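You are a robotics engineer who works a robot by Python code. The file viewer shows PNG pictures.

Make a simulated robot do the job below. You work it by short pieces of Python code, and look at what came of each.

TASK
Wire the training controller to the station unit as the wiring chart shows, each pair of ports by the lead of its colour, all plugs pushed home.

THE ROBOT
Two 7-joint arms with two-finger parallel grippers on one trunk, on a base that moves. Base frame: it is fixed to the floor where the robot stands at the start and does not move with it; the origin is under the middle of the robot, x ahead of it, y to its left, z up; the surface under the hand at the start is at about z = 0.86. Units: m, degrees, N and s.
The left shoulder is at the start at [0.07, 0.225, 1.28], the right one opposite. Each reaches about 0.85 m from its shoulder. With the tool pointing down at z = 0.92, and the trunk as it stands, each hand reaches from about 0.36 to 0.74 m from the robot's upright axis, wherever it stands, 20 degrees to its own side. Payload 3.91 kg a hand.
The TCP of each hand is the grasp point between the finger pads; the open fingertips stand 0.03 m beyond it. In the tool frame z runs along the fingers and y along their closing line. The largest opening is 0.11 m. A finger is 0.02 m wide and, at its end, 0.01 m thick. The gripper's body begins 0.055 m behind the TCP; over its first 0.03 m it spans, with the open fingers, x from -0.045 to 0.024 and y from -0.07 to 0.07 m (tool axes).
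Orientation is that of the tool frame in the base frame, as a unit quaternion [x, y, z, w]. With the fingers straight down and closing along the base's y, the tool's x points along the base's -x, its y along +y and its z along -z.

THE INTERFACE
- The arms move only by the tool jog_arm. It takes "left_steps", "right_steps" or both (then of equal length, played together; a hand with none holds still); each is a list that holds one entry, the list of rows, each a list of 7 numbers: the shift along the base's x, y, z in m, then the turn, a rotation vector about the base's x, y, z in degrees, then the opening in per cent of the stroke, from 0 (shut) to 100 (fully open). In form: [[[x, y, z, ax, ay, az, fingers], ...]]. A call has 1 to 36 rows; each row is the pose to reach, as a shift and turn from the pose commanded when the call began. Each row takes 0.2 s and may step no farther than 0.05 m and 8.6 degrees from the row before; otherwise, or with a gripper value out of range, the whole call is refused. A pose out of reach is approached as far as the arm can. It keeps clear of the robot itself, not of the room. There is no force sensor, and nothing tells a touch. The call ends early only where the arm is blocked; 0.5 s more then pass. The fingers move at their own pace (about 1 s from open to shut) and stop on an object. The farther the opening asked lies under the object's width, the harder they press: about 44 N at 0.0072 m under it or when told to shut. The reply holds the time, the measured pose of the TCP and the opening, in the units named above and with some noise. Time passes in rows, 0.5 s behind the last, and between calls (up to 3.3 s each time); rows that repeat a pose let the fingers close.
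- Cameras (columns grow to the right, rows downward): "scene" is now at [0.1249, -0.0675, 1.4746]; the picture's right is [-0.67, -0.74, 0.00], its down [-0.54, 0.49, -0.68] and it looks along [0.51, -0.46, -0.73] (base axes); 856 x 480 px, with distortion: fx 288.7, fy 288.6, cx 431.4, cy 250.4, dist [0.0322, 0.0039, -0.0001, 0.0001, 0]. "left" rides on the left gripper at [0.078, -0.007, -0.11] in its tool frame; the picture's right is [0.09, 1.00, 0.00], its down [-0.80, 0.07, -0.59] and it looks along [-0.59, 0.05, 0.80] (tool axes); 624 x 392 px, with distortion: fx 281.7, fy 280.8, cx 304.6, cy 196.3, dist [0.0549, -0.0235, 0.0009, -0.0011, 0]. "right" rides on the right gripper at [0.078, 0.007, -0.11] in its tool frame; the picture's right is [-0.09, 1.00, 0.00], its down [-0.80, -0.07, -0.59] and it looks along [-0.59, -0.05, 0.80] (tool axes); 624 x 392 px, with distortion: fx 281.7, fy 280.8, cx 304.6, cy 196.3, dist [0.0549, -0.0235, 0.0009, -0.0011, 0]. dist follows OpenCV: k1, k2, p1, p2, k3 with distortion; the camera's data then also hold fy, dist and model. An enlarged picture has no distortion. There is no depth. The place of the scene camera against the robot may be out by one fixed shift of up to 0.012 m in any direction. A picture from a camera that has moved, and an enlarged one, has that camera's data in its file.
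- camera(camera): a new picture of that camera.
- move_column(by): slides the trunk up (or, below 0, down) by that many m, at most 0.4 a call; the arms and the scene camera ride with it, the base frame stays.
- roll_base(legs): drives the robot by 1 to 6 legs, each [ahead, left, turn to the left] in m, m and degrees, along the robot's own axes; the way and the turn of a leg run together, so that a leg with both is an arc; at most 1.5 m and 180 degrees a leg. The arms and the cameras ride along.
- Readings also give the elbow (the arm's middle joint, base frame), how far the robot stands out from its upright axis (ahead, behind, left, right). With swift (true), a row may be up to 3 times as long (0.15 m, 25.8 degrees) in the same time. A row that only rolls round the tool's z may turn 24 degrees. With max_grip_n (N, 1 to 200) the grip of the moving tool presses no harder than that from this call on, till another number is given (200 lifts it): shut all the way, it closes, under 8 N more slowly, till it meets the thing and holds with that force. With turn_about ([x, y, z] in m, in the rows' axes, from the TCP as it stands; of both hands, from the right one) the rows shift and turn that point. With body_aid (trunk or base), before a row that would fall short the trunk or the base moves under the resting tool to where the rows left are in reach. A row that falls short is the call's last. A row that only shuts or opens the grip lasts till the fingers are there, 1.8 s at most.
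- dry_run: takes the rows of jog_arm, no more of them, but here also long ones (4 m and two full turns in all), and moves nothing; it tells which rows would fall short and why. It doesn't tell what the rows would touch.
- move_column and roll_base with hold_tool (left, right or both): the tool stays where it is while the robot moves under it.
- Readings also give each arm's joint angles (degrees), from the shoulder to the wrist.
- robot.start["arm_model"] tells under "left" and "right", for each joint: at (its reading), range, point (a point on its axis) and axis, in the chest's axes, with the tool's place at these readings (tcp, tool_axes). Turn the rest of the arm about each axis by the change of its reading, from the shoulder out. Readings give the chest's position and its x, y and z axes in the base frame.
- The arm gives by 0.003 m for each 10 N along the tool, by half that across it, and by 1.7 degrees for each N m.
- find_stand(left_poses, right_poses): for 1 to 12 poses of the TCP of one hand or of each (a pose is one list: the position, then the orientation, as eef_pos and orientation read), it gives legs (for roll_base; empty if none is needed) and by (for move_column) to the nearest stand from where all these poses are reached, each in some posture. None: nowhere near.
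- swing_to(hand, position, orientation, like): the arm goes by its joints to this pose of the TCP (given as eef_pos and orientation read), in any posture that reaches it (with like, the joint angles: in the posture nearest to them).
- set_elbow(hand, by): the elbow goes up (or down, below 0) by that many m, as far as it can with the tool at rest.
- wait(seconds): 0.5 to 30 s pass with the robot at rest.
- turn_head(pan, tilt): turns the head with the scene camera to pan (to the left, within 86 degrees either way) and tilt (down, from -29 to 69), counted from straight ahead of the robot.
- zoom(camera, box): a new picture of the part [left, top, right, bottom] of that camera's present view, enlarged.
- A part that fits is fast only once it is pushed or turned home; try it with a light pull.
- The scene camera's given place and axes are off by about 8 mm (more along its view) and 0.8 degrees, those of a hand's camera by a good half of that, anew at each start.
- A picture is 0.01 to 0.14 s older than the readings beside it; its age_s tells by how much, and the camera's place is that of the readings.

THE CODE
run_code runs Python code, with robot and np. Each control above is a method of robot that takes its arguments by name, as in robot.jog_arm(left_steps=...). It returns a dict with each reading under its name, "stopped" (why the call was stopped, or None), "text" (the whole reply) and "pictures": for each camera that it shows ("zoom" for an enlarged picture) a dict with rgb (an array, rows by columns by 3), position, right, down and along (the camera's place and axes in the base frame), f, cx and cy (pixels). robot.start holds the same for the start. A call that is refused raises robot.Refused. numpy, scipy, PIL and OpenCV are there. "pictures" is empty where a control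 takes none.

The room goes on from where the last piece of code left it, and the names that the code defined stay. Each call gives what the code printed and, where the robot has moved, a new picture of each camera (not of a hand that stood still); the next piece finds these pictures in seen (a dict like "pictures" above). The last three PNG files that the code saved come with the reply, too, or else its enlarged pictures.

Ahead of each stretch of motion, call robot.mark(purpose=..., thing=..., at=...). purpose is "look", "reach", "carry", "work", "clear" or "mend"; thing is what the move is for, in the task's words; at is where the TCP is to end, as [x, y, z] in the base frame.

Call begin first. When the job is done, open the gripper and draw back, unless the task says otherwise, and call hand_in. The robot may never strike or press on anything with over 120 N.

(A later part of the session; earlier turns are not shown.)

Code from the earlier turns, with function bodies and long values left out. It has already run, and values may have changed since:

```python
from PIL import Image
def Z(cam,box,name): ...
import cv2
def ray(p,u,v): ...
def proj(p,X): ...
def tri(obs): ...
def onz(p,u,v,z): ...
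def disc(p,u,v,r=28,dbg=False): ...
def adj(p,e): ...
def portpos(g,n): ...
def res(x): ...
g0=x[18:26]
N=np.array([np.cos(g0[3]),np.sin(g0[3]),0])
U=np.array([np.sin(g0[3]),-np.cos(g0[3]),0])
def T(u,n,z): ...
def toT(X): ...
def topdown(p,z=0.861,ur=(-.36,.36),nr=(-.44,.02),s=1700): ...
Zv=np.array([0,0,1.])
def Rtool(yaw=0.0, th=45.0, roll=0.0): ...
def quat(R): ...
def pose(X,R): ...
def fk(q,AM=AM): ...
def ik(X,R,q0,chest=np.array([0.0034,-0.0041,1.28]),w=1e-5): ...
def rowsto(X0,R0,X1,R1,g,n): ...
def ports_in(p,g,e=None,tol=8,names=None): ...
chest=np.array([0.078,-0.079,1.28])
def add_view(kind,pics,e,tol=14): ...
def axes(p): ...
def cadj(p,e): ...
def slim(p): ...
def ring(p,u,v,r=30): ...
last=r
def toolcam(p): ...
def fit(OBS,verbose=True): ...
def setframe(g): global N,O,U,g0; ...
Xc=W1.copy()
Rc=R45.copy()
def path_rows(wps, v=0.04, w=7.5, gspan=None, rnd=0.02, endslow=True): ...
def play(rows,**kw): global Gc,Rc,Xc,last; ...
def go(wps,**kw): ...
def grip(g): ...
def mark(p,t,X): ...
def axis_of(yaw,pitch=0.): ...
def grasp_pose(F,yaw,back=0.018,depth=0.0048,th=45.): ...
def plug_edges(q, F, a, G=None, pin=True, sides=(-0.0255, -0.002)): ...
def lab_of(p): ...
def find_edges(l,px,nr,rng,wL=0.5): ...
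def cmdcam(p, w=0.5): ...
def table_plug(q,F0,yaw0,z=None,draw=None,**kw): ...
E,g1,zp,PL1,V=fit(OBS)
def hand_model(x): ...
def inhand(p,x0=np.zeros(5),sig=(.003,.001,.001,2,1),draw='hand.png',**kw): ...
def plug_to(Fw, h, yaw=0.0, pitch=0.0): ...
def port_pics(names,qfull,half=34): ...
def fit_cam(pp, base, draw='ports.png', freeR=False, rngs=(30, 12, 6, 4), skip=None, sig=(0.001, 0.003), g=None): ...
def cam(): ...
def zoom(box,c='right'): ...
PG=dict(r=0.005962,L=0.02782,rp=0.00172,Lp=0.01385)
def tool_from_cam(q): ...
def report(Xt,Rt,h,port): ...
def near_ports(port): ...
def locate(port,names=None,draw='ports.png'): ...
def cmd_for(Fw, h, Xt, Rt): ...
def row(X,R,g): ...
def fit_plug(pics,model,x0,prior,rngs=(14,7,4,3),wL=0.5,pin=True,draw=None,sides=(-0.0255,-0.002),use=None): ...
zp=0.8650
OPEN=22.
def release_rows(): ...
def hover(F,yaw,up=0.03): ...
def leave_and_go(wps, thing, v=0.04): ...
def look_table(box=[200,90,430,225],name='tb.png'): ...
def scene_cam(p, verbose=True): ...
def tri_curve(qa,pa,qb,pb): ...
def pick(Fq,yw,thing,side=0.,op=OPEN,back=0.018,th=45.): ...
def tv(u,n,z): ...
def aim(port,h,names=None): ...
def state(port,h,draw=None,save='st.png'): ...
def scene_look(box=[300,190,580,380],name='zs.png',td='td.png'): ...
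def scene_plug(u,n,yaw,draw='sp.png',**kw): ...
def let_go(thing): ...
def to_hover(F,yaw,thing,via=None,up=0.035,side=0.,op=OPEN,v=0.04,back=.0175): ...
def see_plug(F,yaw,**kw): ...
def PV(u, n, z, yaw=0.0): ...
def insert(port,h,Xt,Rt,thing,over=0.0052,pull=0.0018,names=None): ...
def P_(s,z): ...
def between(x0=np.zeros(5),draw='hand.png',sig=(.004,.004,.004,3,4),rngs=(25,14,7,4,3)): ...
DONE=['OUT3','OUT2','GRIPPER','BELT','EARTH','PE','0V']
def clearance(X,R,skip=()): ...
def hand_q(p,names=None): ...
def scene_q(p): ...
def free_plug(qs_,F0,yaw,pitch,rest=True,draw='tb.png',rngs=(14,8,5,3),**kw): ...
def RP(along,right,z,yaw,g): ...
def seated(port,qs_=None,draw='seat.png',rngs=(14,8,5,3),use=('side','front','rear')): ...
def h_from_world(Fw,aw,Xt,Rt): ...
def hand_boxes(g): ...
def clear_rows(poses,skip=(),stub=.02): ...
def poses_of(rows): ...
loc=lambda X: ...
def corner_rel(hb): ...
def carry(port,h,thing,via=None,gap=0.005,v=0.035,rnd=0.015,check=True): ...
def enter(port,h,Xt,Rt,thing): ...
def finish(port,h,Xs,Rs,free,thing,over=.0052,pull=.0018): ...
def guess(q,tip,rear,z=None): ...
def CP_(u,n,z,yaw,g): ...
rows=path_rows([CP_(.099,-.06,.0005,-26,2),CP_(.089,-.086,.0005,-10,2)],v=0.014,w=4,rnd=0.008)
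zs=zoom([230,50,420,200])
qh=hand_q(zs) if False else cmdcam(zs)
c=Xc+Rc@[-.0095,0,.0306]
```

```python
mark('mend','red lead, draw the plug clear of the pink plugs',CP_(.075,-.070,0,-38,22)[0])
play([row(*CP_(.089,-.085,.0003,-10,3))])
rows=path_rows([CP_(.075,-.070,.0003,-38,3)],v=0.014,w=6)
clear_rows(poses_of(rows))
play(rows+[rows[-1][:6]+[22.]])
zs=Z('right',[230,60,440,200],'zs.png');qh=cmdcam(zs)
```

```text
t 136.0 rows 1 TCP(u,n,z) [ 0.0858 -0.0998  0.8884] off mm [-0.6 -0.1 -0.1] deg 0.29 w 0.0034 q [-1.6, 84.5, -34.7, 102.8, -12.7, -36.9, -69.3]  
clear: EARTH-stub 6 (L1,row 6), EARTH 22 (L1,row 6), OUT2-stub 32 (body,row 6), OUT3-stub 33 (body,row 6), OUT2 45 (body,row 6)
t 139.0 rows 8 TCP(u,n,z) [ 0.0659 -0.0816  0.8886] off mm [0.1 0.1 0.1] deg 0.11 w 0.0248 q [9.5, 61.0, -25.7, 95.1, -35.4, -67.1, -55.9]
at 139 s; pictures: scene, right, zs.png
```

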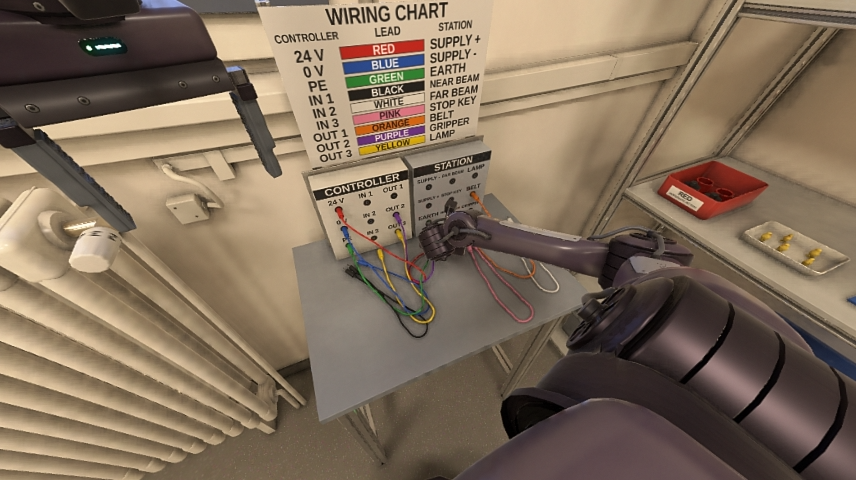

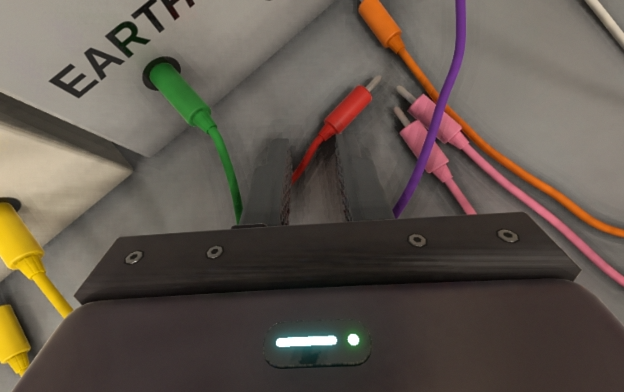

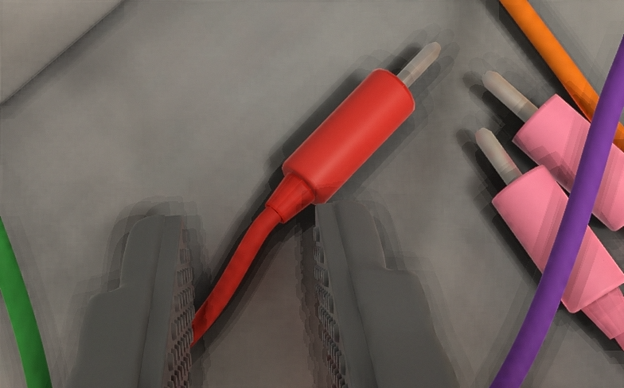

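```python
Fr,yr,pr=free_plug([qh],*guess(qh,(439,44),(300,186)),0)
cc=Fr-axis_of(yr)*.018;cu=toT(cc);print(cu)
for nm,t_,r_ in(('p1',(479,130),(598,292)),('p2',(485,73),(620,210))):
    F_,y_=guess(qh,t_,r_);print(nm,toT(F_),y_,toT(onz(qh,*t_,zp)))
print('purple',[toT(onz(qh,*uv,.89)).round(3) for uv in((612,100),(570,240),(505,385))])
for yaw in(-55,-60,-65,-70):
    p_=CP_(cu[0],cu[1],0,yaw,25);print(yaw,end=' ');clear_rows([p_]);print('  ik',ik(p_[0],p_[1],np.array(last['right_joint angles']),chest)[:2])
```

```text
plug [ 0.1251 -0.058   0.8646] yaw -85.5 pitch 1.0 med 0.09 inl 81/81 [0.044  0.1559 0.2821 0.1492 0.4063]
[ 0.1072 -0.0594  0.8646]
p1 [ 0.1294 -0.09    0.865 ] -9.545687873141285 [ 0.1317 -0.0764  0.865 ]
p2 [ 0.1408 -0.082   0.865 ] -1.7758540879435014 [ 0.1412 -0.0682  0.865 ]
purple [array([ 0.139, -0.092,  0.89 ]), array([ 0.116, -0.105,  0.89 ]), array([ 0.091, -0.115,  0.89 ])]
-55 clear: EARTH-stub 3 (L1,row 0), EARTH 19 (L1,row 0), OUT2-stub 19 (body,row 0), panel 23 (body,row 0), OUT3-stub 28 (body,row 0)
  ik (array([ 13.3398,  50.4371, -18.1455,  84.4711, -37.7402, -78.6849, -54.8534]), np.float64(1.248687209346171e-06))
-60 clear: EARTH-stub 1 (L1,row 0), OUT2-stub 12 (body,row 0), EARTH 16 (L1,row 0), panel 17 (body,row 0), OUT2 25 (body,row 0)
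  ik (array([ 14.9306,  47.2413, -16.9519,  82.0854, -36.0636, -83.0474, -55.422 ]), np.float64(1.4399299690091962e-06))
-65 clear: EARTH-stub 2 (L1,row 0), panel 12 (body,row 0), OUT2-stub 12 (body,row 0), EARTH 12 (L1,row 0), OUT2 16 (body,row 0)
  ik (array([ 16.8334,  44.5652, -16.4239,  79.4986, -33.8962, -86.9255, -55.7638]), np.float64(1.5758735306443893e-06))
-70 clear: EARTH-stub 2 (L1,row 0), panel 6 (body,row 0), EARTH 8 (L1,row 0), OUT2 12 (body,row 0), OUT2-stub 14 (body,row 0)
  ik (array([ 18.9871,  42.2983, -16.3523,  76.6625, -31.5975, -90.3554, -55.7358]), np.float64(1.7110271357685084e-06))
at 139 s; pictures: tb.png
```

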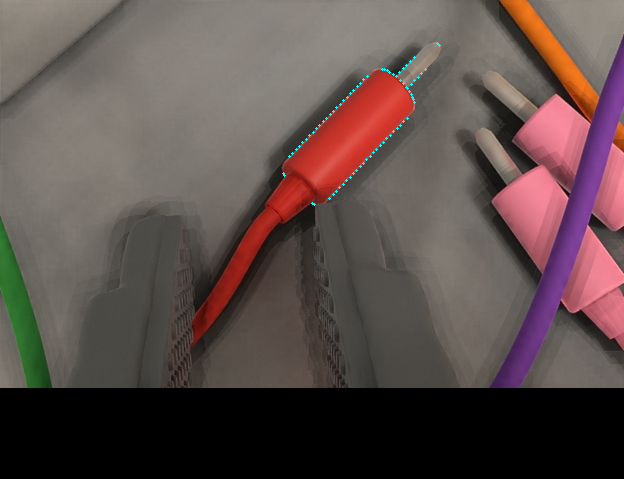

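```python
mark('reach','red lead, second plug',CP_(cu[0],cu[1],0,-62,25)[0])
rows=path_rows([CP_(.079,-.069,.014,-42,25),CP_(cu[0],cu[1],.0145,-62,25),CP_(cu[0],cu[1],0,-62,25)],v=0.015,w=6,rnd=0.004)
clear_rows(poses_of(rows))
play(rows+[rows[-1]])
zs=Z('right',[230,80,400,196],'zs.png')
if abs(last['right_eef_pos'][2]-Xc[2])<.0018:
    play([row(Xc,Rc,0)])
    h=inhand(zoom([230,80,400,196]),sig=(.003,.001,.001,3,5),rngs=(30,20,12,7,4,3));corner_rel(h)
```

```text
clear: EARTH-stub -2 (L1,row 0), OUT2-stub 4 (body,row 5), EARTH 13 (L1,row 1), panel 15 (body,row 6), OUT2 20 (body,row 6)
t 140.9 rows 9 TCP(u,n,z) [ 0.0957 -0.0664  0.8891] off mm [ 1.6 -0.   0.9] deg 0.09 w 0.0271 q [16.9, 47.0, -17.5, 80.8, -40.9, -84.3, -50.0]  
t 141.9 rows 1 TCP(u,n,z) [ 0.0943 -0.0665  0.8886] off mm [ 0.3 -0.1  0.4] deg 0.13 w 0.0106 q [17.0, 46.9, -17.6, 80.8, -40.8, -84.4, -50.0]  
in hand: fwd -1.49 right -0.72 up 0.22 mm pitch -24.00 yaw 20.11 med 0.45 inl 49/81 sd [0.3181 0.0569 0.8175 0.6332 0.4907]
low corner along -12.4 up -10.7
front corner along -6.0 up 6.6
at 142 s; pictures: scene, right, zs.png, hand.png
```

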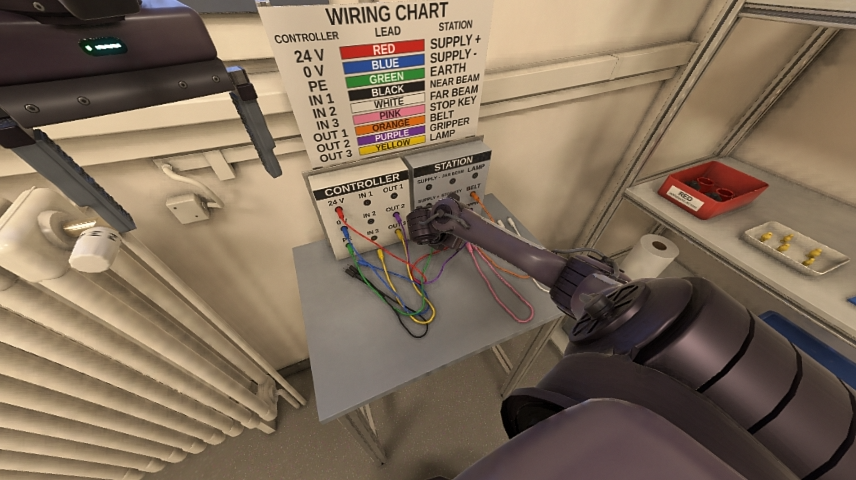

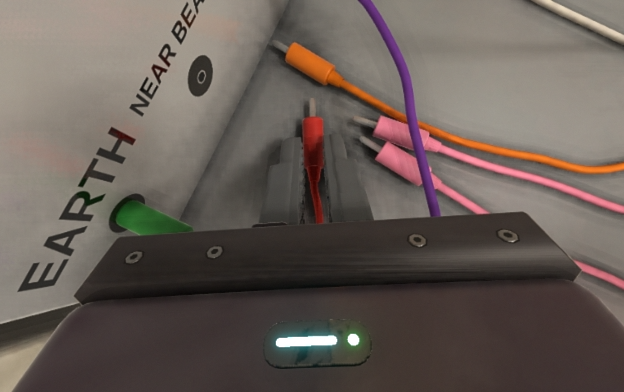

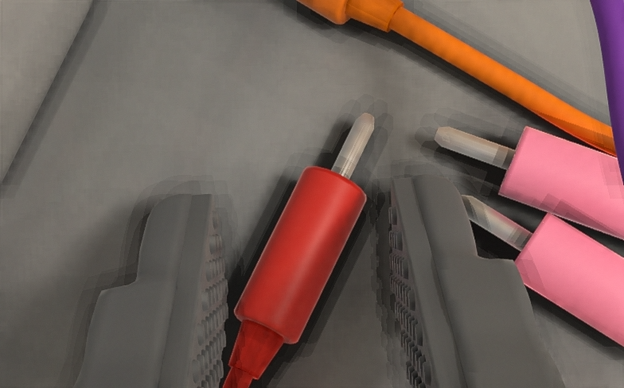

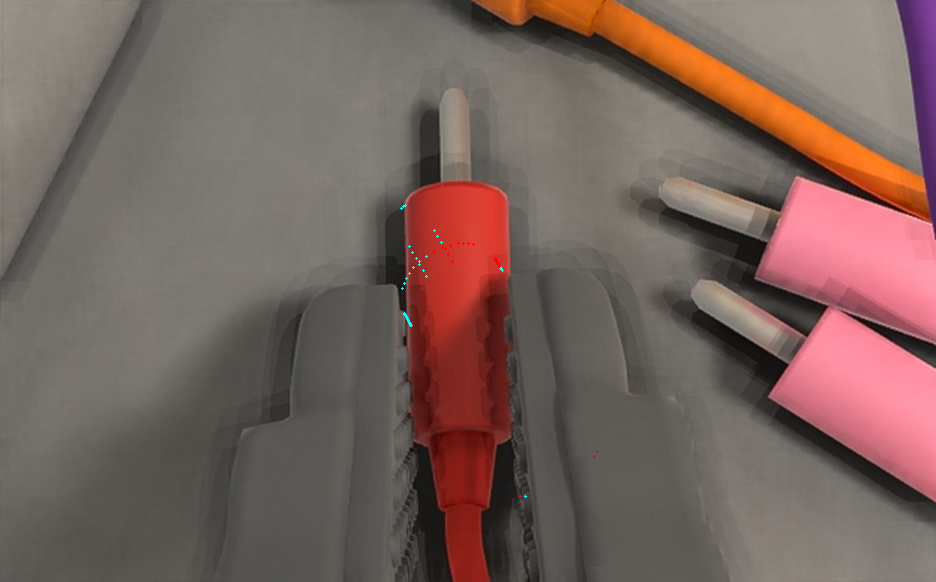

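```python
def inhand(p,x0=np.zeros(5),sig=(.003,.001,.001,2,1),draw='hand.png',**kw):
    q=cadj(dict(toolcam(p),rgb=p['rgb']),E['r']);x0=np.array(x0,float)
    xx,info=fit_plug([q],hand_model,x0,lambda x:(x-x0)/np.array(sig),draw=draw,sides=(-0.0028-max(0,x0[0]),-0.0008),**kw)
    print('in hand: fwd %.2f right %.2f up %.2f mm pitch %.2f yaw %.2f'%(*(xx[:3]*1000),*xx[3:]),'med %.2f inl %d/%d'%(info['med'],info['inl'],info['n']),'sd',info['sd']*[1e3,1e3,1e3,1,1])
    return xx
h=inhand(zoom([230,80,400,196]),[.0085,.0005,0,0,-2],sig=(.003,.001,.001,3,3),rngs=(16,10,6,4,3));corner_rel(h)
```

```text
in hand: fwd 8.49 right 0.88 up -0.53 mm pitch 0.59 yaw -2.72 med 0.09 inl 81/81 sd [0.123  0.0204 0.2686 0.4026 0.1784]
low corner along -26.5 up -4.1
front corner along -12.8 up 9.3
at 142 s; pictures: hand.png
```

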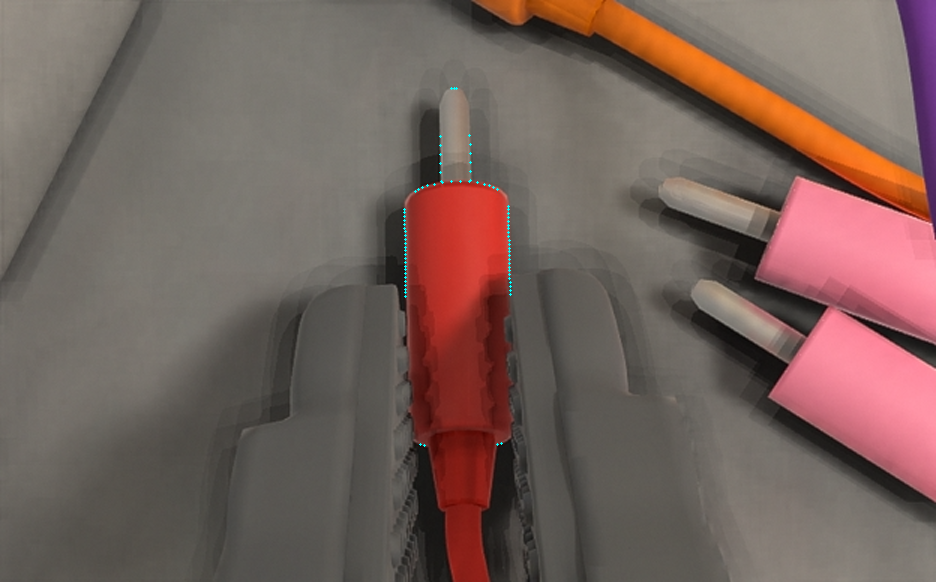

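```python
BIAS=-U*.001
Xt,Rt,h2=carry('SUP+',h,'red lead to SUPPLY +',via=[PV(0.125,-0.06,0.89,-52),PV(0.095,-0.058,0.935,-25),PV(0.055,-0.05,0.961,-4)],v=0.028)
qs=scene_look(box=[290,190,590,410],td=None)
```

```text
clear: EARTH-stub 20 (L1,row 0), OUT2-stub 27 (body,row 0), panel 31 (R0,row 13), EARTH 35 (L1,row 0), OUT3-stub 38 (body,row 0)
t 146.0 rows 15 TCP(u,n,z) [ 0.0478 -0.0597  0.9871] off mm [ 0.8  0.3 -0.3] deg 0.29 w 0.0105 q [-32.1, 92.4, 10.9, 106.0, -28.4, -25.1, -68.1]  
ports: OUT2 36 0.22; OUT1 46 0.26; SUP+ 48 0.21; SUP- 30 0.24; STOP 48 0.07; OUT3 34 0.24; EARTH 11 0.05; NEAR 48 0.06; dx [ 0.8278 -0.9288 -0.542 ] [-0.1906 -0.0299 -0.0659] R 9.077381781007523
in hand: fwd 8.76 right 0.81 up -0.58 mm pitch 2.83 yaw -2.32 med 0.32 inl 79/81 sd [0.0625 0.0278 0.1113 0.496  0.2443]
tip-port (u,n,z) [ 0.04 -5.11  0.98] face-port [  0.18 -18.95   0.52] yaw 0.59 pitch 1.90
true-cmd [ 1.4201 -0.2253  0.8041] [0.1579 0.2938 0.1915]
scene ports 4 rms 0.02934716247973292
at 146 s; pictures: scene, right, ports.png, hand.png, zs.png
```

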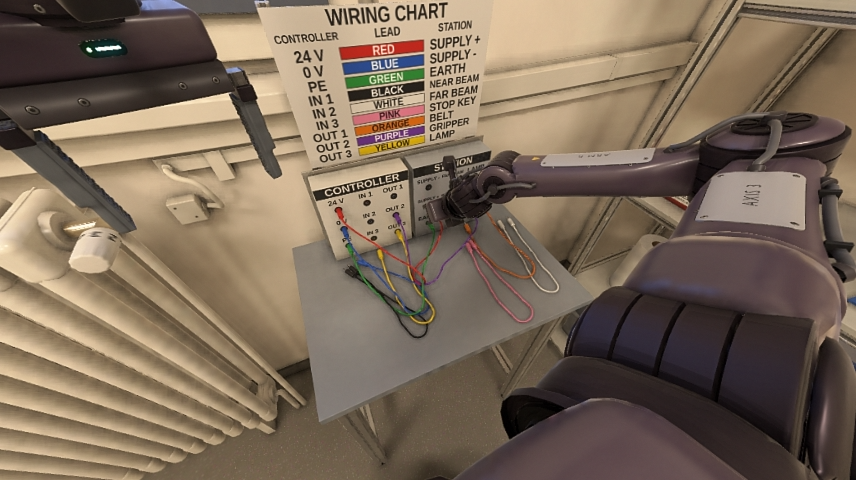

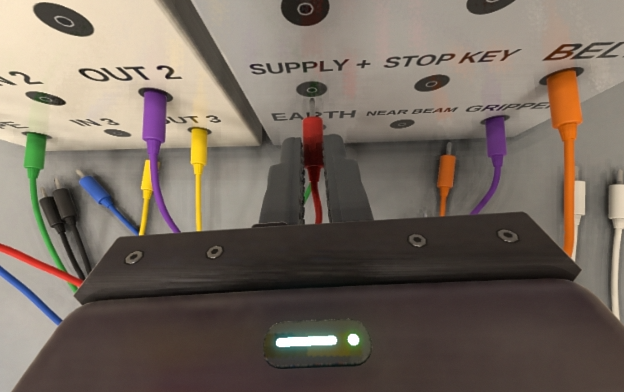

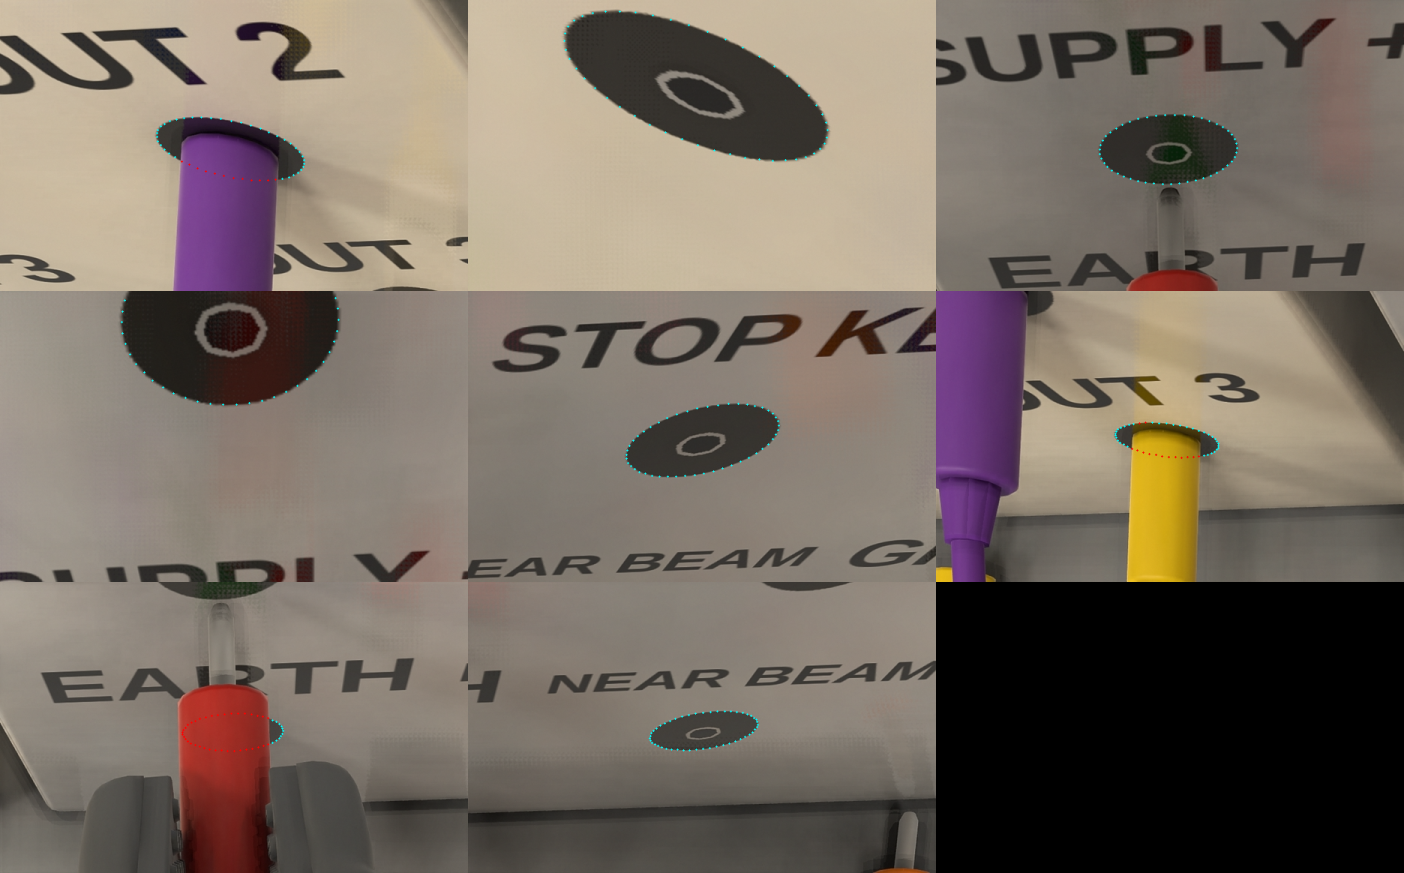

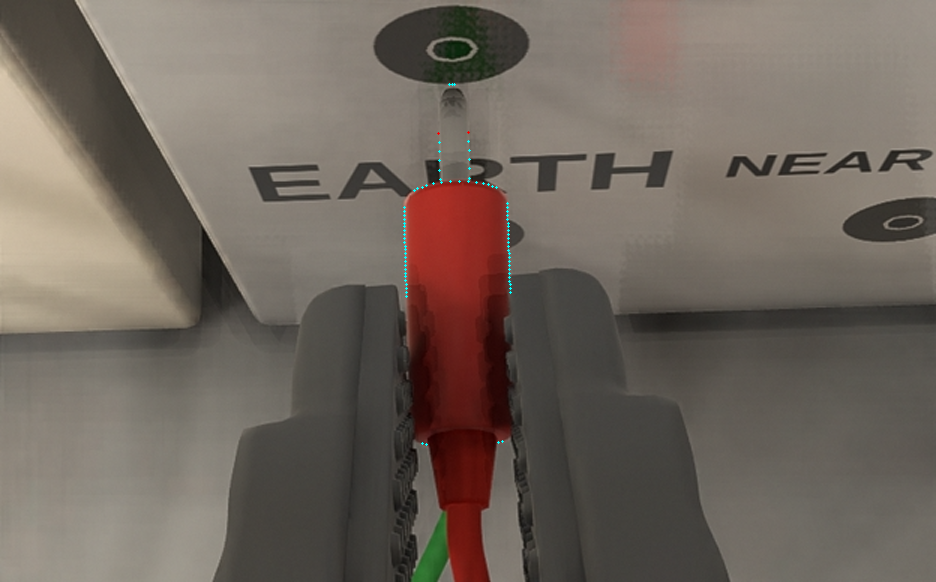

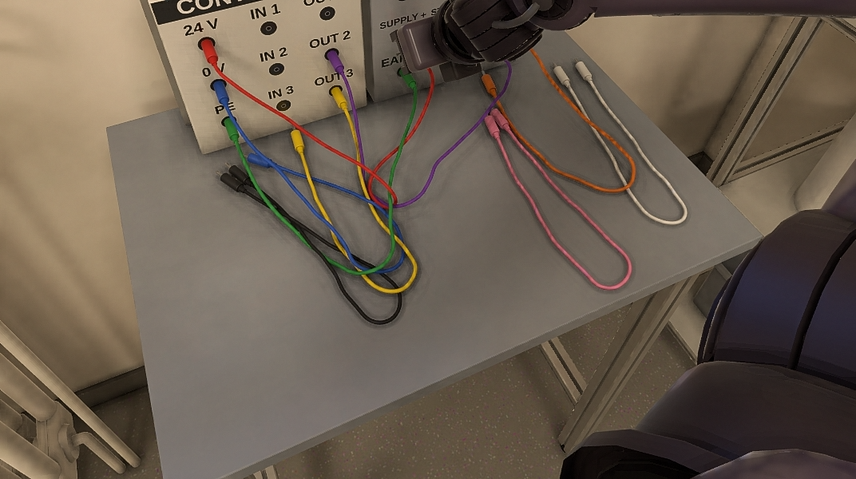

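```python
h=np.array([.0086,.00085,-.0006,.8,-2.5]);report(Xt,Rt,h,'SUP+')
ok,Xs,Rs,free,d=enter('SUP+',h,Xt,Rt,'red plug')
if ok:
    ok=finish('SUP+',h,Xs,Rs,free,'red plug');print(ok)
    if ok: DONE.append('SUP+')
for n in('OUT2','OUT3'): seated(n,draw='seat_%s.png'%n)
```

```text
tip-port (u,n,z) [ 0.13 -5.26  0.47] face-port [  0.23 -19.11   0.5 ] yaw 0.42 pitch -0.12
t 147.3 rows 4 TCP(u,n,z) [ 0.0472 -0.0516  0.9873] off mm [ 0.7 -1.6  0.5] deg 0.14 w 0.0105 q [-37.2, 98.5, 11.9, 104.6, -24.7, -23.9, -63.2]  
ports: OUT2 36 0.24; OUT1 47 0.25; SUP+ 45 0.10; SUP- 48 0.24; STOP 48 0.12; FAR 33 0.25; OUT3 31 0.29; EARTH 0 -1.00; NEAR 48 0.08; dx [ 0.889   0.977  -0.9283] [-0.0519  0.0512  0.0099] R 9.074822868108527
in hand: fwd 8.63 right 0.73 up -0.66 mm pitch 0.85 yaw -2.25 med 0.35 inl 66/81 sd [0.0548 0.0409 0.0955 0.2952 0.3413]
tip-port (u,n,z) [0.03 3.25 0.34] face-port [  0.05 -10.6    0.25] yaw 0.10 pitch 0.35
true-cmd [ 1.4223 -1.9865  0.8958]
ENTER depth 3.25, deflection 1.76
t 148.7 rows 5 TCP(u,n,z) [ 0.0468 -0.0421  0.9852] off mm [ 0.3 -6.4 -0.4] deg 0.58 w 0.0105 q [-42.6, 103.9, 14.2, 101.6, -23.0, -21.2, -59.1]  
ports: OUT2 36 0.20; OUT1 46 0.24; SUP+ 37 0.21; SUP- 48 0.23; STOP 48 0.08; FAR 43 0.27; OUT3 31 0.23; EARTH 0 -1.00; NEAR 48 0.07; dx [ 0.9892  1.9291 -1.1594] [-0.3717  0.0301 -0.0168] R 9.076589946214305
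in hand: fwd 8.93 right 0.40 up -0.61 mm pitch 0.83 yaw -1.57 med 0.23 inl 66/81 sd [0.0593 0.0369 0.0965 0.2964 0.2987]
tip-port (u,n,z) [-0.   13.32 -1.87] face-port [ 0.18 -0.53 -1.79] yaw 0.75 pitch -0.33
true-cmd [ 1.8526 -6.1109  0.4878]
PUSH gap 0.53 mm, deflection 5.89 mm
t 149.4 rows 2 TCP(u,n,z) [ 0.0468 -0.0421  0.9852] off mm [ 0.3  0.6 -1.9] deg 0.2 w 0.0105 q [-40.4, 102.0, 13.2, 102.8, -23.4, -22.4, -60.6]  
ports: OUT2 36 0.22; OUT1 46 0.23; SUP+ 37 0.22; SUP- 48 0.23; STOP 48 0.08; FAR 46 0.28; OUT3 30 0.25; EARTH 0 -1.00; NEAR 48 0.06; dx [ 0.76   -0.7823  0.2812] [-0.1813  0.0697  0.0829] R 9.075049259085208
in hand: fwd 8.92 right 0.39 up -0.61 mm pitch 0.83 yaw -1.52 med 0.25 inl 66/81 sd [0.0589 0.0369 0.0964 0.2963 0.2976]
tip-port (u,n,z) [-0.01 13.38 -1.62] face-port [ 0.17 -0.47 -1.63] yaw 0.76 pitch 0.04
true-cmd [ 1.8361  0.7954 -1.1244]
PULL gap 0.47 mm, deflection 1.02 mm
True
ports: IN3 48 0.07; IN2 44 0.05; OUT1 46 0.19; SUP- 48 0.23; NEAR 48 0.04; STOP 48 0.08; FAR 46 0.28; dx [ 0.7978 -0.7813  0.2714] [-0.182   0.053   0.0789] R 9.073479086055231
OUT2 gap 0.32 right -0.23 up -0.02 yaw -1.1 pitch 2.2 med 0.29 inl 66/66 sd gap 0.08
ports: IN3 48 0.08; IN2 45 0.05; OUT1 46 0.20; SUP- 48 0.24; NEAR 48 0.05; STOP 48 0.08; FAR 45 0.26; dx [ 0.7995 -0.7803  0.2739] [-0.1815  0.0522  0.0787] R 9.074022228177418
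OUT3 gap -1.01 right -0.21 up 0.11 yaw 0.2 pitch -0.4 med 0.20 inl 63/66 sd gap 0.12
at 149 s; pictures: scene, right, st1.png, seat_OUT2.png, seat_OUT3.png
```

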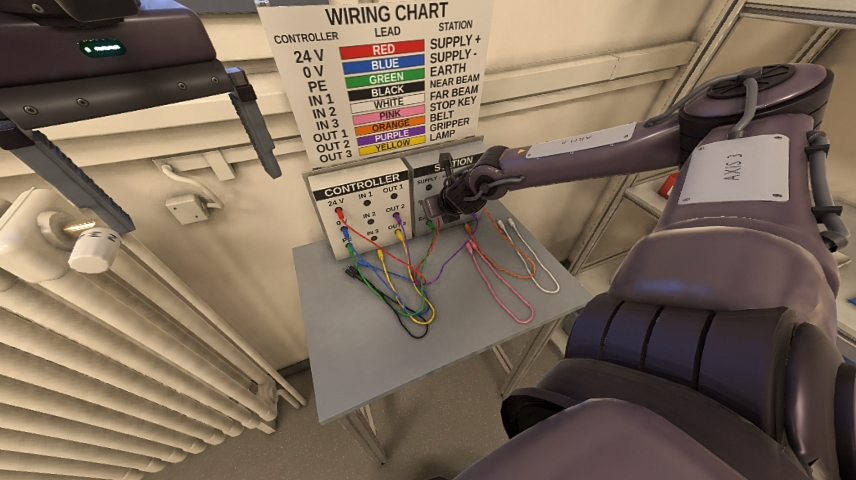

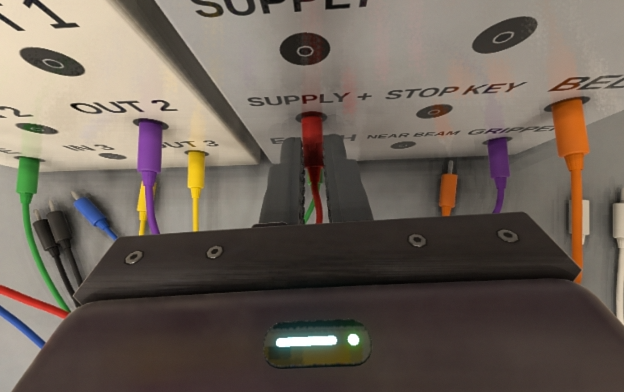

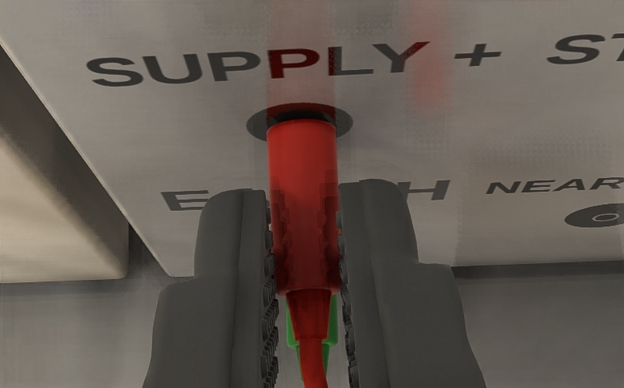

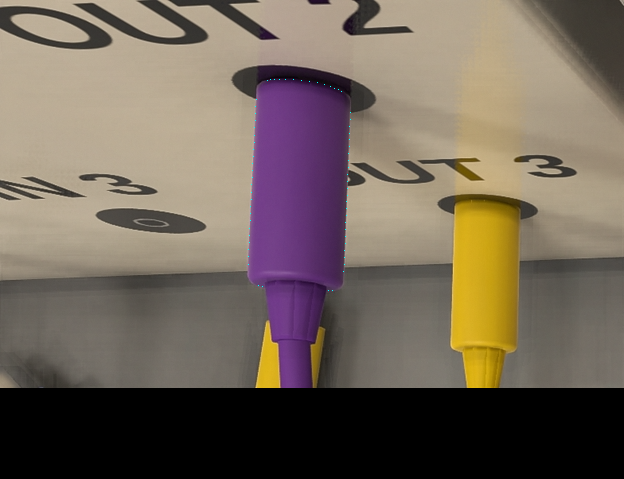

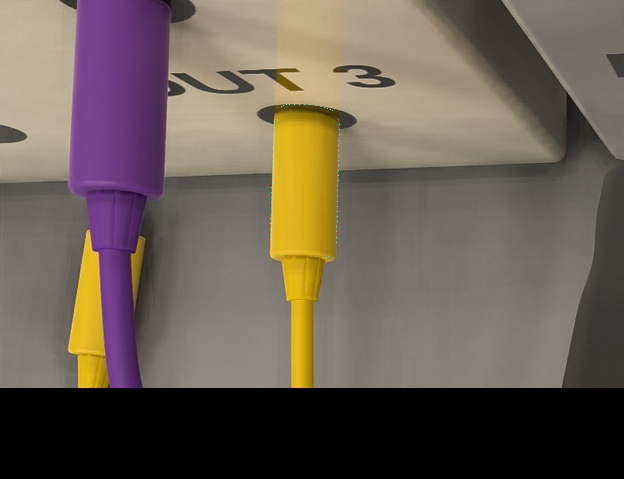

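```python
def seated(port,qs_=None,draw='seat.png',rngs=(14,8,5,3),use=('side','front','rear'),sides=(-0.0255,-0.002),x0=np.zeros(5)):
    Pt=portpos(g0,port)
    if qs_ is None:
        qf=cmdcam(cam());c=proj(qf,Pt-N*.016)[0]
        b=[int(np.clip(c[0]-75,0,474)),int(np.clip(c[1]-47,0,298))];qs_=[hand_q(zoom(b+[b[0]+150,b[1]+94]))]
    def mod(x): return Pt+N*x[0]+U*x[1]+Zv*x[2],axis_of(x[3],x[4]),PG
    xx,info=fit_plug(qs_,mod,x0,lambda x:x/np.array([.003,.0002,.0002,5,5]),rngs=rngs,pin=False,use=list(use),sides=sides)
    print(port,'gap %.2f right %.2f up %.2f yaw %.1f pitch %.1f'%(-xx[0]*1e3,xx[1]*1e3,xx[2]*1e3,xx[3],xx[4]),'med %.2f inl %d/%d'%(info['med'],info['inl'],info['n']),'sd gap %.2f pitch %.1f'%(info['sd'][0]*1e3,info['sd'][4]))
    ims=[]
    for q in qs_:
        im=q['rgb'].copy()
        for a_ in proj(q,plug_edges(q,*mod(xx),pin=False,sides=sides)[0]): cv2.circle(im,(int(round(a_[0])),int(round(a_[1]))),0,(0,255,255),-1)
        ims.append(cv2.copyMakeBorder(im,0,max(q_['rgb'].shape[0] for q_ in qs_)-im.shape[0],0,0,cv2.BORDER_CONSTANT))
    if draw: Image.fromarray(np.hstack(ims)).save(draw)
    return xx
xs=seated('SUP+',sides=(-.011,-.001),x0=np.array([-.001,0,0,0,3]))
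```

```text
ports: IN3 48 0.08; IN2 46 0.05; OUT1 46 0.19; SUP- 48 0.22; NEAR 48 0.04; STOP 48 0.08; FAR 46 0.31; dx [ 0.7972 -0.7807  0.2717] [-0.1819  0.0531  0.0789] R 9.073588886465755
SUP+ gap 0.89 right 0.15 up -0.20 yaw 1.2 pitch 2.5 med 0.50 inl 66/66 sd gap 0.10 pitch 1.2
at 149 s; pictures: seat.png
```

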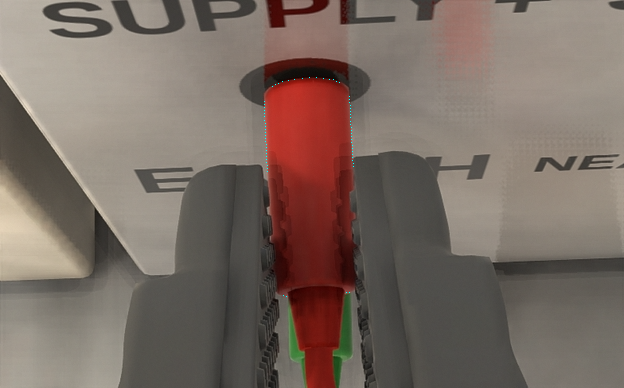

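```python
mark('work','red plug into SUPPLY +',Xs+Zv*.001)
play([row(Xs+N*d+Zv*dz,Rs,0) for d,dz in((0,.002),(.001,.002),(.003,.0012),(.0058,.0008),(.0058,.0008))])
print(state('SUP+',h,save='st1.png'))
xs=seated('SUP+',sides=(-.011,-.001))
```

```text
t 150.7 rows 5 TCP(u,n,z) [ 0.0468 -0.0406  0.9867] off mm [ 0.3 -5.4 -0.9] deg 0.57 w 0.0105 q [-42.0, 103.7, 14.1, 101.7, -23.3, -21.2, -59.2]  
ports: OUT2 36 0.20; OUT1 46 0.21; SUP+ 36 0.23; SUP- 48 0.20; STOP 48 0.16; FAR 45 0.30; OUT3 30 0.23; EARTH 0 -1.00; NEAR 48 0.08; dx [ 0.9981  2.1275 -0.6036] [-0.3458  0.0505 -0.0162] R 9.077949613885046
in hand: fwd 8.54 right 0.24 up -0.66 mm pitch 0.87 yaw -1.21 med 0.28 inl 66/81 sd [0.0547 0.0378 0.0952 0.295  0.3042]
tip-port (u,n,z) [-0.01 13.81 -0.24] face-port [ 0.26 -0.04 -0.18] yaw 1.10 pitch -0.27
true-cmd [ 2.0721 -5.8436  0.1252]
(np.float64(-0.04101775882931945), array([ 2.0721, -5.8436,  0.1252]))
ports: IN3 48 0.06; IN2 42 0.06; OUT1 47 0.15; SUP- 48 0.20; NEAR 48 0.06; STOP 48 0.17; FAR 44 0.32; dx [ 1.0393  2.1238 -0.6158] [-0.3486  0.0335 -0.0216] R 9.075311887159632
SUP+ gap -0.07 right 0.20 up -0.21 yaw 1.5 pitch 1.1 med 0.29 inl 66/66 sd gap 0.09 pitch 1.3
at 151 s; pictures: scene, st1.png, seat.png
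```

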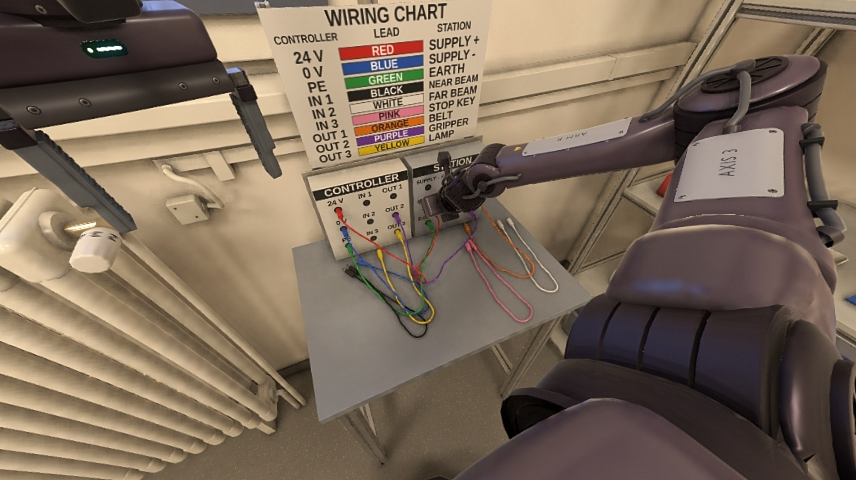

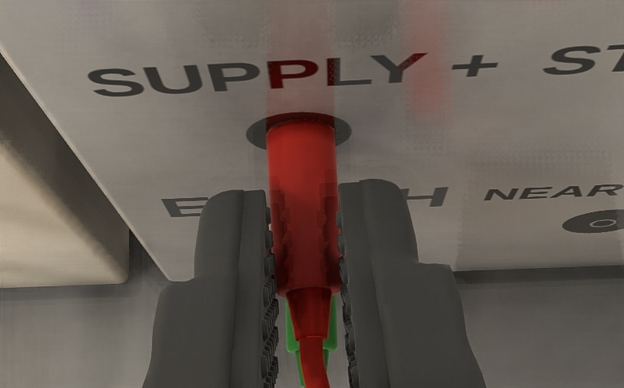

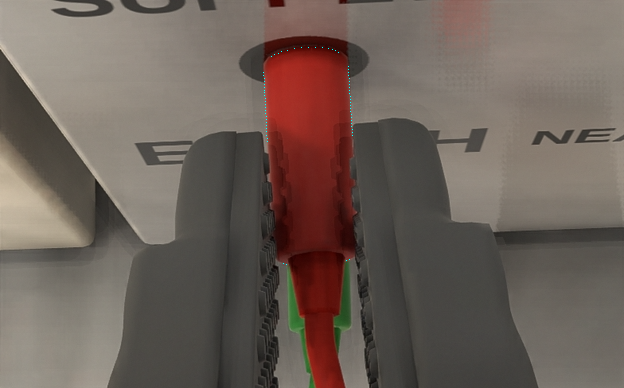

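```python
mark('work','red plug, light pull',Xs-N*.0018)
play([row(Xs+N*.001+Zv*.001,Rs,0),row(Xs-N*.0016+Zv*.001,Rs,0)])
gap,d=state('SUP+',h,save=None);assert gap>-.4
for n in('GRIPPER','BELT'): seated(n,draw='seat_%s.png'%n)
let_go('red plug in SUPPLY +')
h0=np.array([-.0005,0,0,0,0]);Pt=portpos(g0,'OUT2')
Xg,Rg=plug_to(Pt-N*.0003,h0,yaw=-.5,pitch=1.5);Xg=Xg-U*.0003
mark('work','purple plug in OUT 2',Xg)
rows=path_rows([(Xc-N*.022+Zv*.022,Rc,OPEN),(Xg-N*.024+Zv*.028,Rg,OPEN),(Xg-N*.004+Zv*.005,Rg,OPEN)],v=0.03,rnd=0.008)+[row(Xg,Rg,OPEN)]
b=clear_rows(poses_of(rows));play(rows)
xs=seated('OUT2');Xt,Rt=locate('OUT2',draw=None)
hb=h_from_world(Pt+N*xs[0]+U*xs[1]+Zv*xs[2],axis_of(xs[3],xs[4]),Xt,Rt);print(hb*[1e3,1e3,1e3,1,1])
```

```text
t 151.2 rows 2 TCP(u,n,z) [ 0.0467 -0.0408  0.9862] off mm [ 0.2  1.7 -1.6] deg 0.28 w 0.0105 q [-40.6, 102.4, 13.2, 102.7, -23.2, -22.5, -60.2]  
ports: OUT2 36 0.19; OUT1 47 0.22; SUP+ 36 0.19; SUP- 48 0.25; STOP 48 0.09; FAR 45 0.26; OUT3 31 0.25; EARTH 0 -1.00; NEAR 48 0.07; dx [ 1.1024 -0.5494 -0.0709] [-0.0698  0.1168  0.0742] R 9.076205191960232
in hand: fwd 8.56 right 0.25 up -0.66 mm pitch 0.87 yaw -1.23 med 0.28 inl 66/81 sd [0.0546 0.0378 0.0952 0.295  0.3041]
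tip-port (u,n,z) [ 0.01 13.81 -0.16] face-port [ 0.24 -0.03 -0.23] yaw 0.93 pitch 0.26
true-cmd [ 1.9044  1.3126 -0.5082]
ports: IN3 48 0.07; IN2 44 0.06; OUT1 46 0.06; SUP- 48 0.23; NEAR 48 0.05; STOP 48 0.19; FAR 45 0.25; dx [ 1.1401 -0.5556 -0.0823] [-0.0735  0.1007  0.0699] R 9.073405725762672
GRIPPER gap -1.31 right -0.12 up -0.19 yaw 1.0 pitch 3.4 med 0.25 inl 62/66 sd gap 0.14 pitch 1.4
ports: IN3 48 0.07; IN2 43 0.07; OUT1 46 0.05; SUP- 48 0.23; NEAR 48 0.05; STOP 48 0.18; FAR 45 0.26; dx [ 1.139  -0.556  -0.0812] [-0.0736  0.1009  0.07  ] R 9.073894962300567
BELT gap -0.11 right 0.02 up -0.17 yaw 1.3 pitch 1.5 med 0.25 inl 64/66 sd gap 0.06 pitch 0.6
t 152.3 rows 1 TCP(u,n,z) [ 0.0467 -0.041   0.9863] off mm [ 0.2  0.5 -1.5] deg 0.25 w 0.0244 q [-40.6, 102.3, 13.1, 102.6, -22.8, -22.1, -60.8]  
clear: panel 4 (L0,row 8), OUT2 6 (R0,row 8), SUP+ 8 (R0,row 0), SUP+-stub 12 (R0,row 0), OUT2-stub 14 (R1,row 8)
t 155.3 rows 9 TCP(u,n,z) [-0.0487 -0.0344  0.9852] off mm [-1.1 -1.1 -0.4] deg 0.4 w 0.0244 q [-56.8, 122.7, 24.4, 103.8, -24.9, -30.8, -36.5]  
ports: IN3 48 0.17; IN2 48 0.06; IN1 45 0.30; OUT1 45 0.27; SUP- 44 0.27; NEAR 48 0.18; LAMP 0 -1.00; dx [ 0.4454  0.539  -0.2352] [-0.1308 -0.0331 -0.202 ] R 9.07703980709886
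OUT2 gap 0.20 right -0.16 up -0.12 yaw -0.1 pitch 2.9 med 0.31 inl 64/66 sd gap 0.09 pitch 1.1
ports: IN2 48 0.05; IN1 44 0.31; OUT2 34 0.20; OUT1 48 0.27; SUP+ 36 0.24; SUP- 44 0.27; IN3 48 0.08; OUT3 9 0.53; EARTH 36 0.06; dx [ 0.4551  0.5484 -0.2328] [-0.1261 -0.0315 -0.2058] R 9.079900890545892
[ 0.6375 -0.0625  0.5872  1.619   0.0534]
at 155 s; pictures: scene, right, seat_GRIPPER.png, seat_BELT.png, seat.png
```

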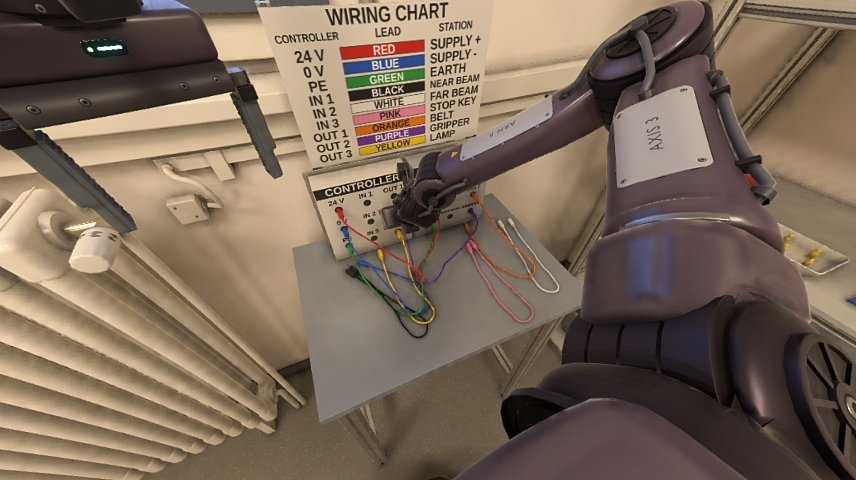

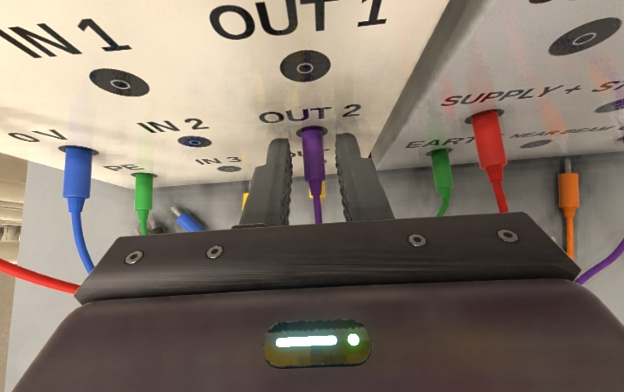

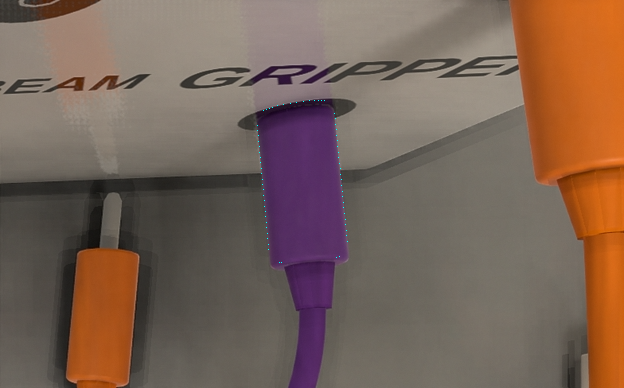

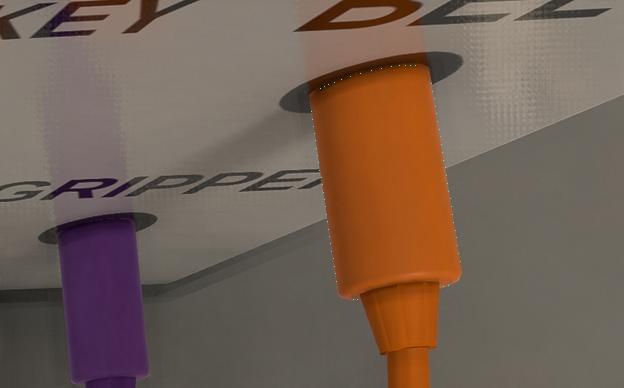

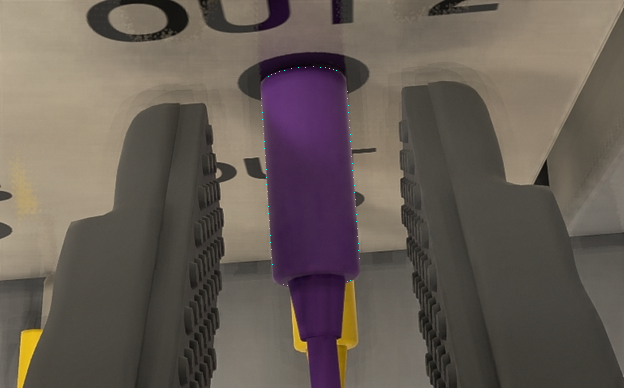

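```python
h=np.array([hb[0],0,hb[2],0.2,0])
Xs,Rs=cmd_for(Pt,h,Xt,Rt);free=(toT(Xt)-toT(Xc))[1]*1000
play([row(Xc,Rc,0)])
play([row(Xs,Rs,0),row(Xs+N*.003-Zv*.0003,Rs,0),row(Xs+N*.0055-Zv*.0006,Rs,0),row(Xs+N*.0055-Zv*.0006,Rs,0)])
gap,d=state('OUT2',h,save='st1.png');print('PUSH',gap,free-d[1])
if gap>-.5:
    mark('work','purple plug, light pull',Xs-N*.0018)
    play([row(Xs+N*.001,Rs,0),row(Xs-N*.0018+Zv*.0003,Rs,0)]);gap,d=state('OUT2',h,save=None);print('PULL',gap,d[1]-free)
zs=Z('scene',[335,225,455,335],'zs.png')
zs2=Z('left',[90,0,290,170],'zs2.png')
```

```text
t 156.0 rows 1 TCP(u,n,z) [-0.0483 -0.0341  0.9838] off mm [-0.8 -0.7 -1.8] deg 0.28 w 0.0107 q [-57.1, 123.0, 24.7, 103.6, -25.4, -30.9, -35.7]  
t 156.9 rows 4 TCP(u,n,z) [-0.0484 -0.0328  0.9854] off mm [-1.  -5.8 -0.6] deg 0.48 w 0.0107 q [-57.0, 123.4, 25.0, 102.3, -26.3, -27.9, -36.0]  
ports: IN2 48 0.05; IN1 46 0.29; OUT2 25 0.22; OUT1 46 0.27; SUP+ 36 0.22; SUP- 46 0.24; IN3 48 0.18; OUT3 0 -1.00; EARTH 37 0.07; dx [ 0.29    1.9829 -0.3595] [-0.2781 -0.0546 -0.2332] R 9.082568155094766
in hand: fwd 1.42 right -0.13 up 0.57 mm pitch 0.24 yaw -0.26 med 0.24 inl 64/81 sd [0.0588 0.0282 0.0963 0.2963 0.5394]
tip-port (u,n,z) [-0.02 15.44 -0.23] face-port [-0.05  1.59 -0.2 ] yaw -0.16 pitch -0.15
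true-cmd [ 0.5609 -5.5449 -0.0587]
PUSH 1.5916677110084605 4.612679510405365
t 157.5 rows 2 TCP(u,n,z) [-0.0485 -0.0327  0.9852] off mm [-1.1  1.6 -1.7] deg 0.31 w 0.0107 q [-56.3, 122.9, 24.7, 103.3, -26.5, -28.9, -35.9]  
ports: IN2 48 0.06; IN1 44 0.28; OUT2 24 0.22; OUT1 48 0.26; SUP+ 36 0.22; SUP- 45 0.24; IN3 48 0.12; OUT3 0 -1.00; EARTH 37 0.05; dx [ 0.4728 -1.2662  0.6892] [-0.1447 -0.0263 -0.1972] R 9.083260000824344
in hand: fwd 1.27 right -0.14 up 0.58 mm pitch 0.20 yaw -0.12 med 0.24 inl 65/81 sd [0.0577 0.0279 0.0961 0.2956 0.5414]
tip-port (u,n,z) [-0.06 15.43 -0.2 ] face-port [-0.1   1.58 -0.2 ] yaw -0.14 pitch -0.01
true-cmd [ 0.4459  1.8227 -1.0748]
PULL 1.5811461706848984 2.7548713147054693
at 158 s; pictures: scene, right, st1.png, zs.png, zs2.png
```

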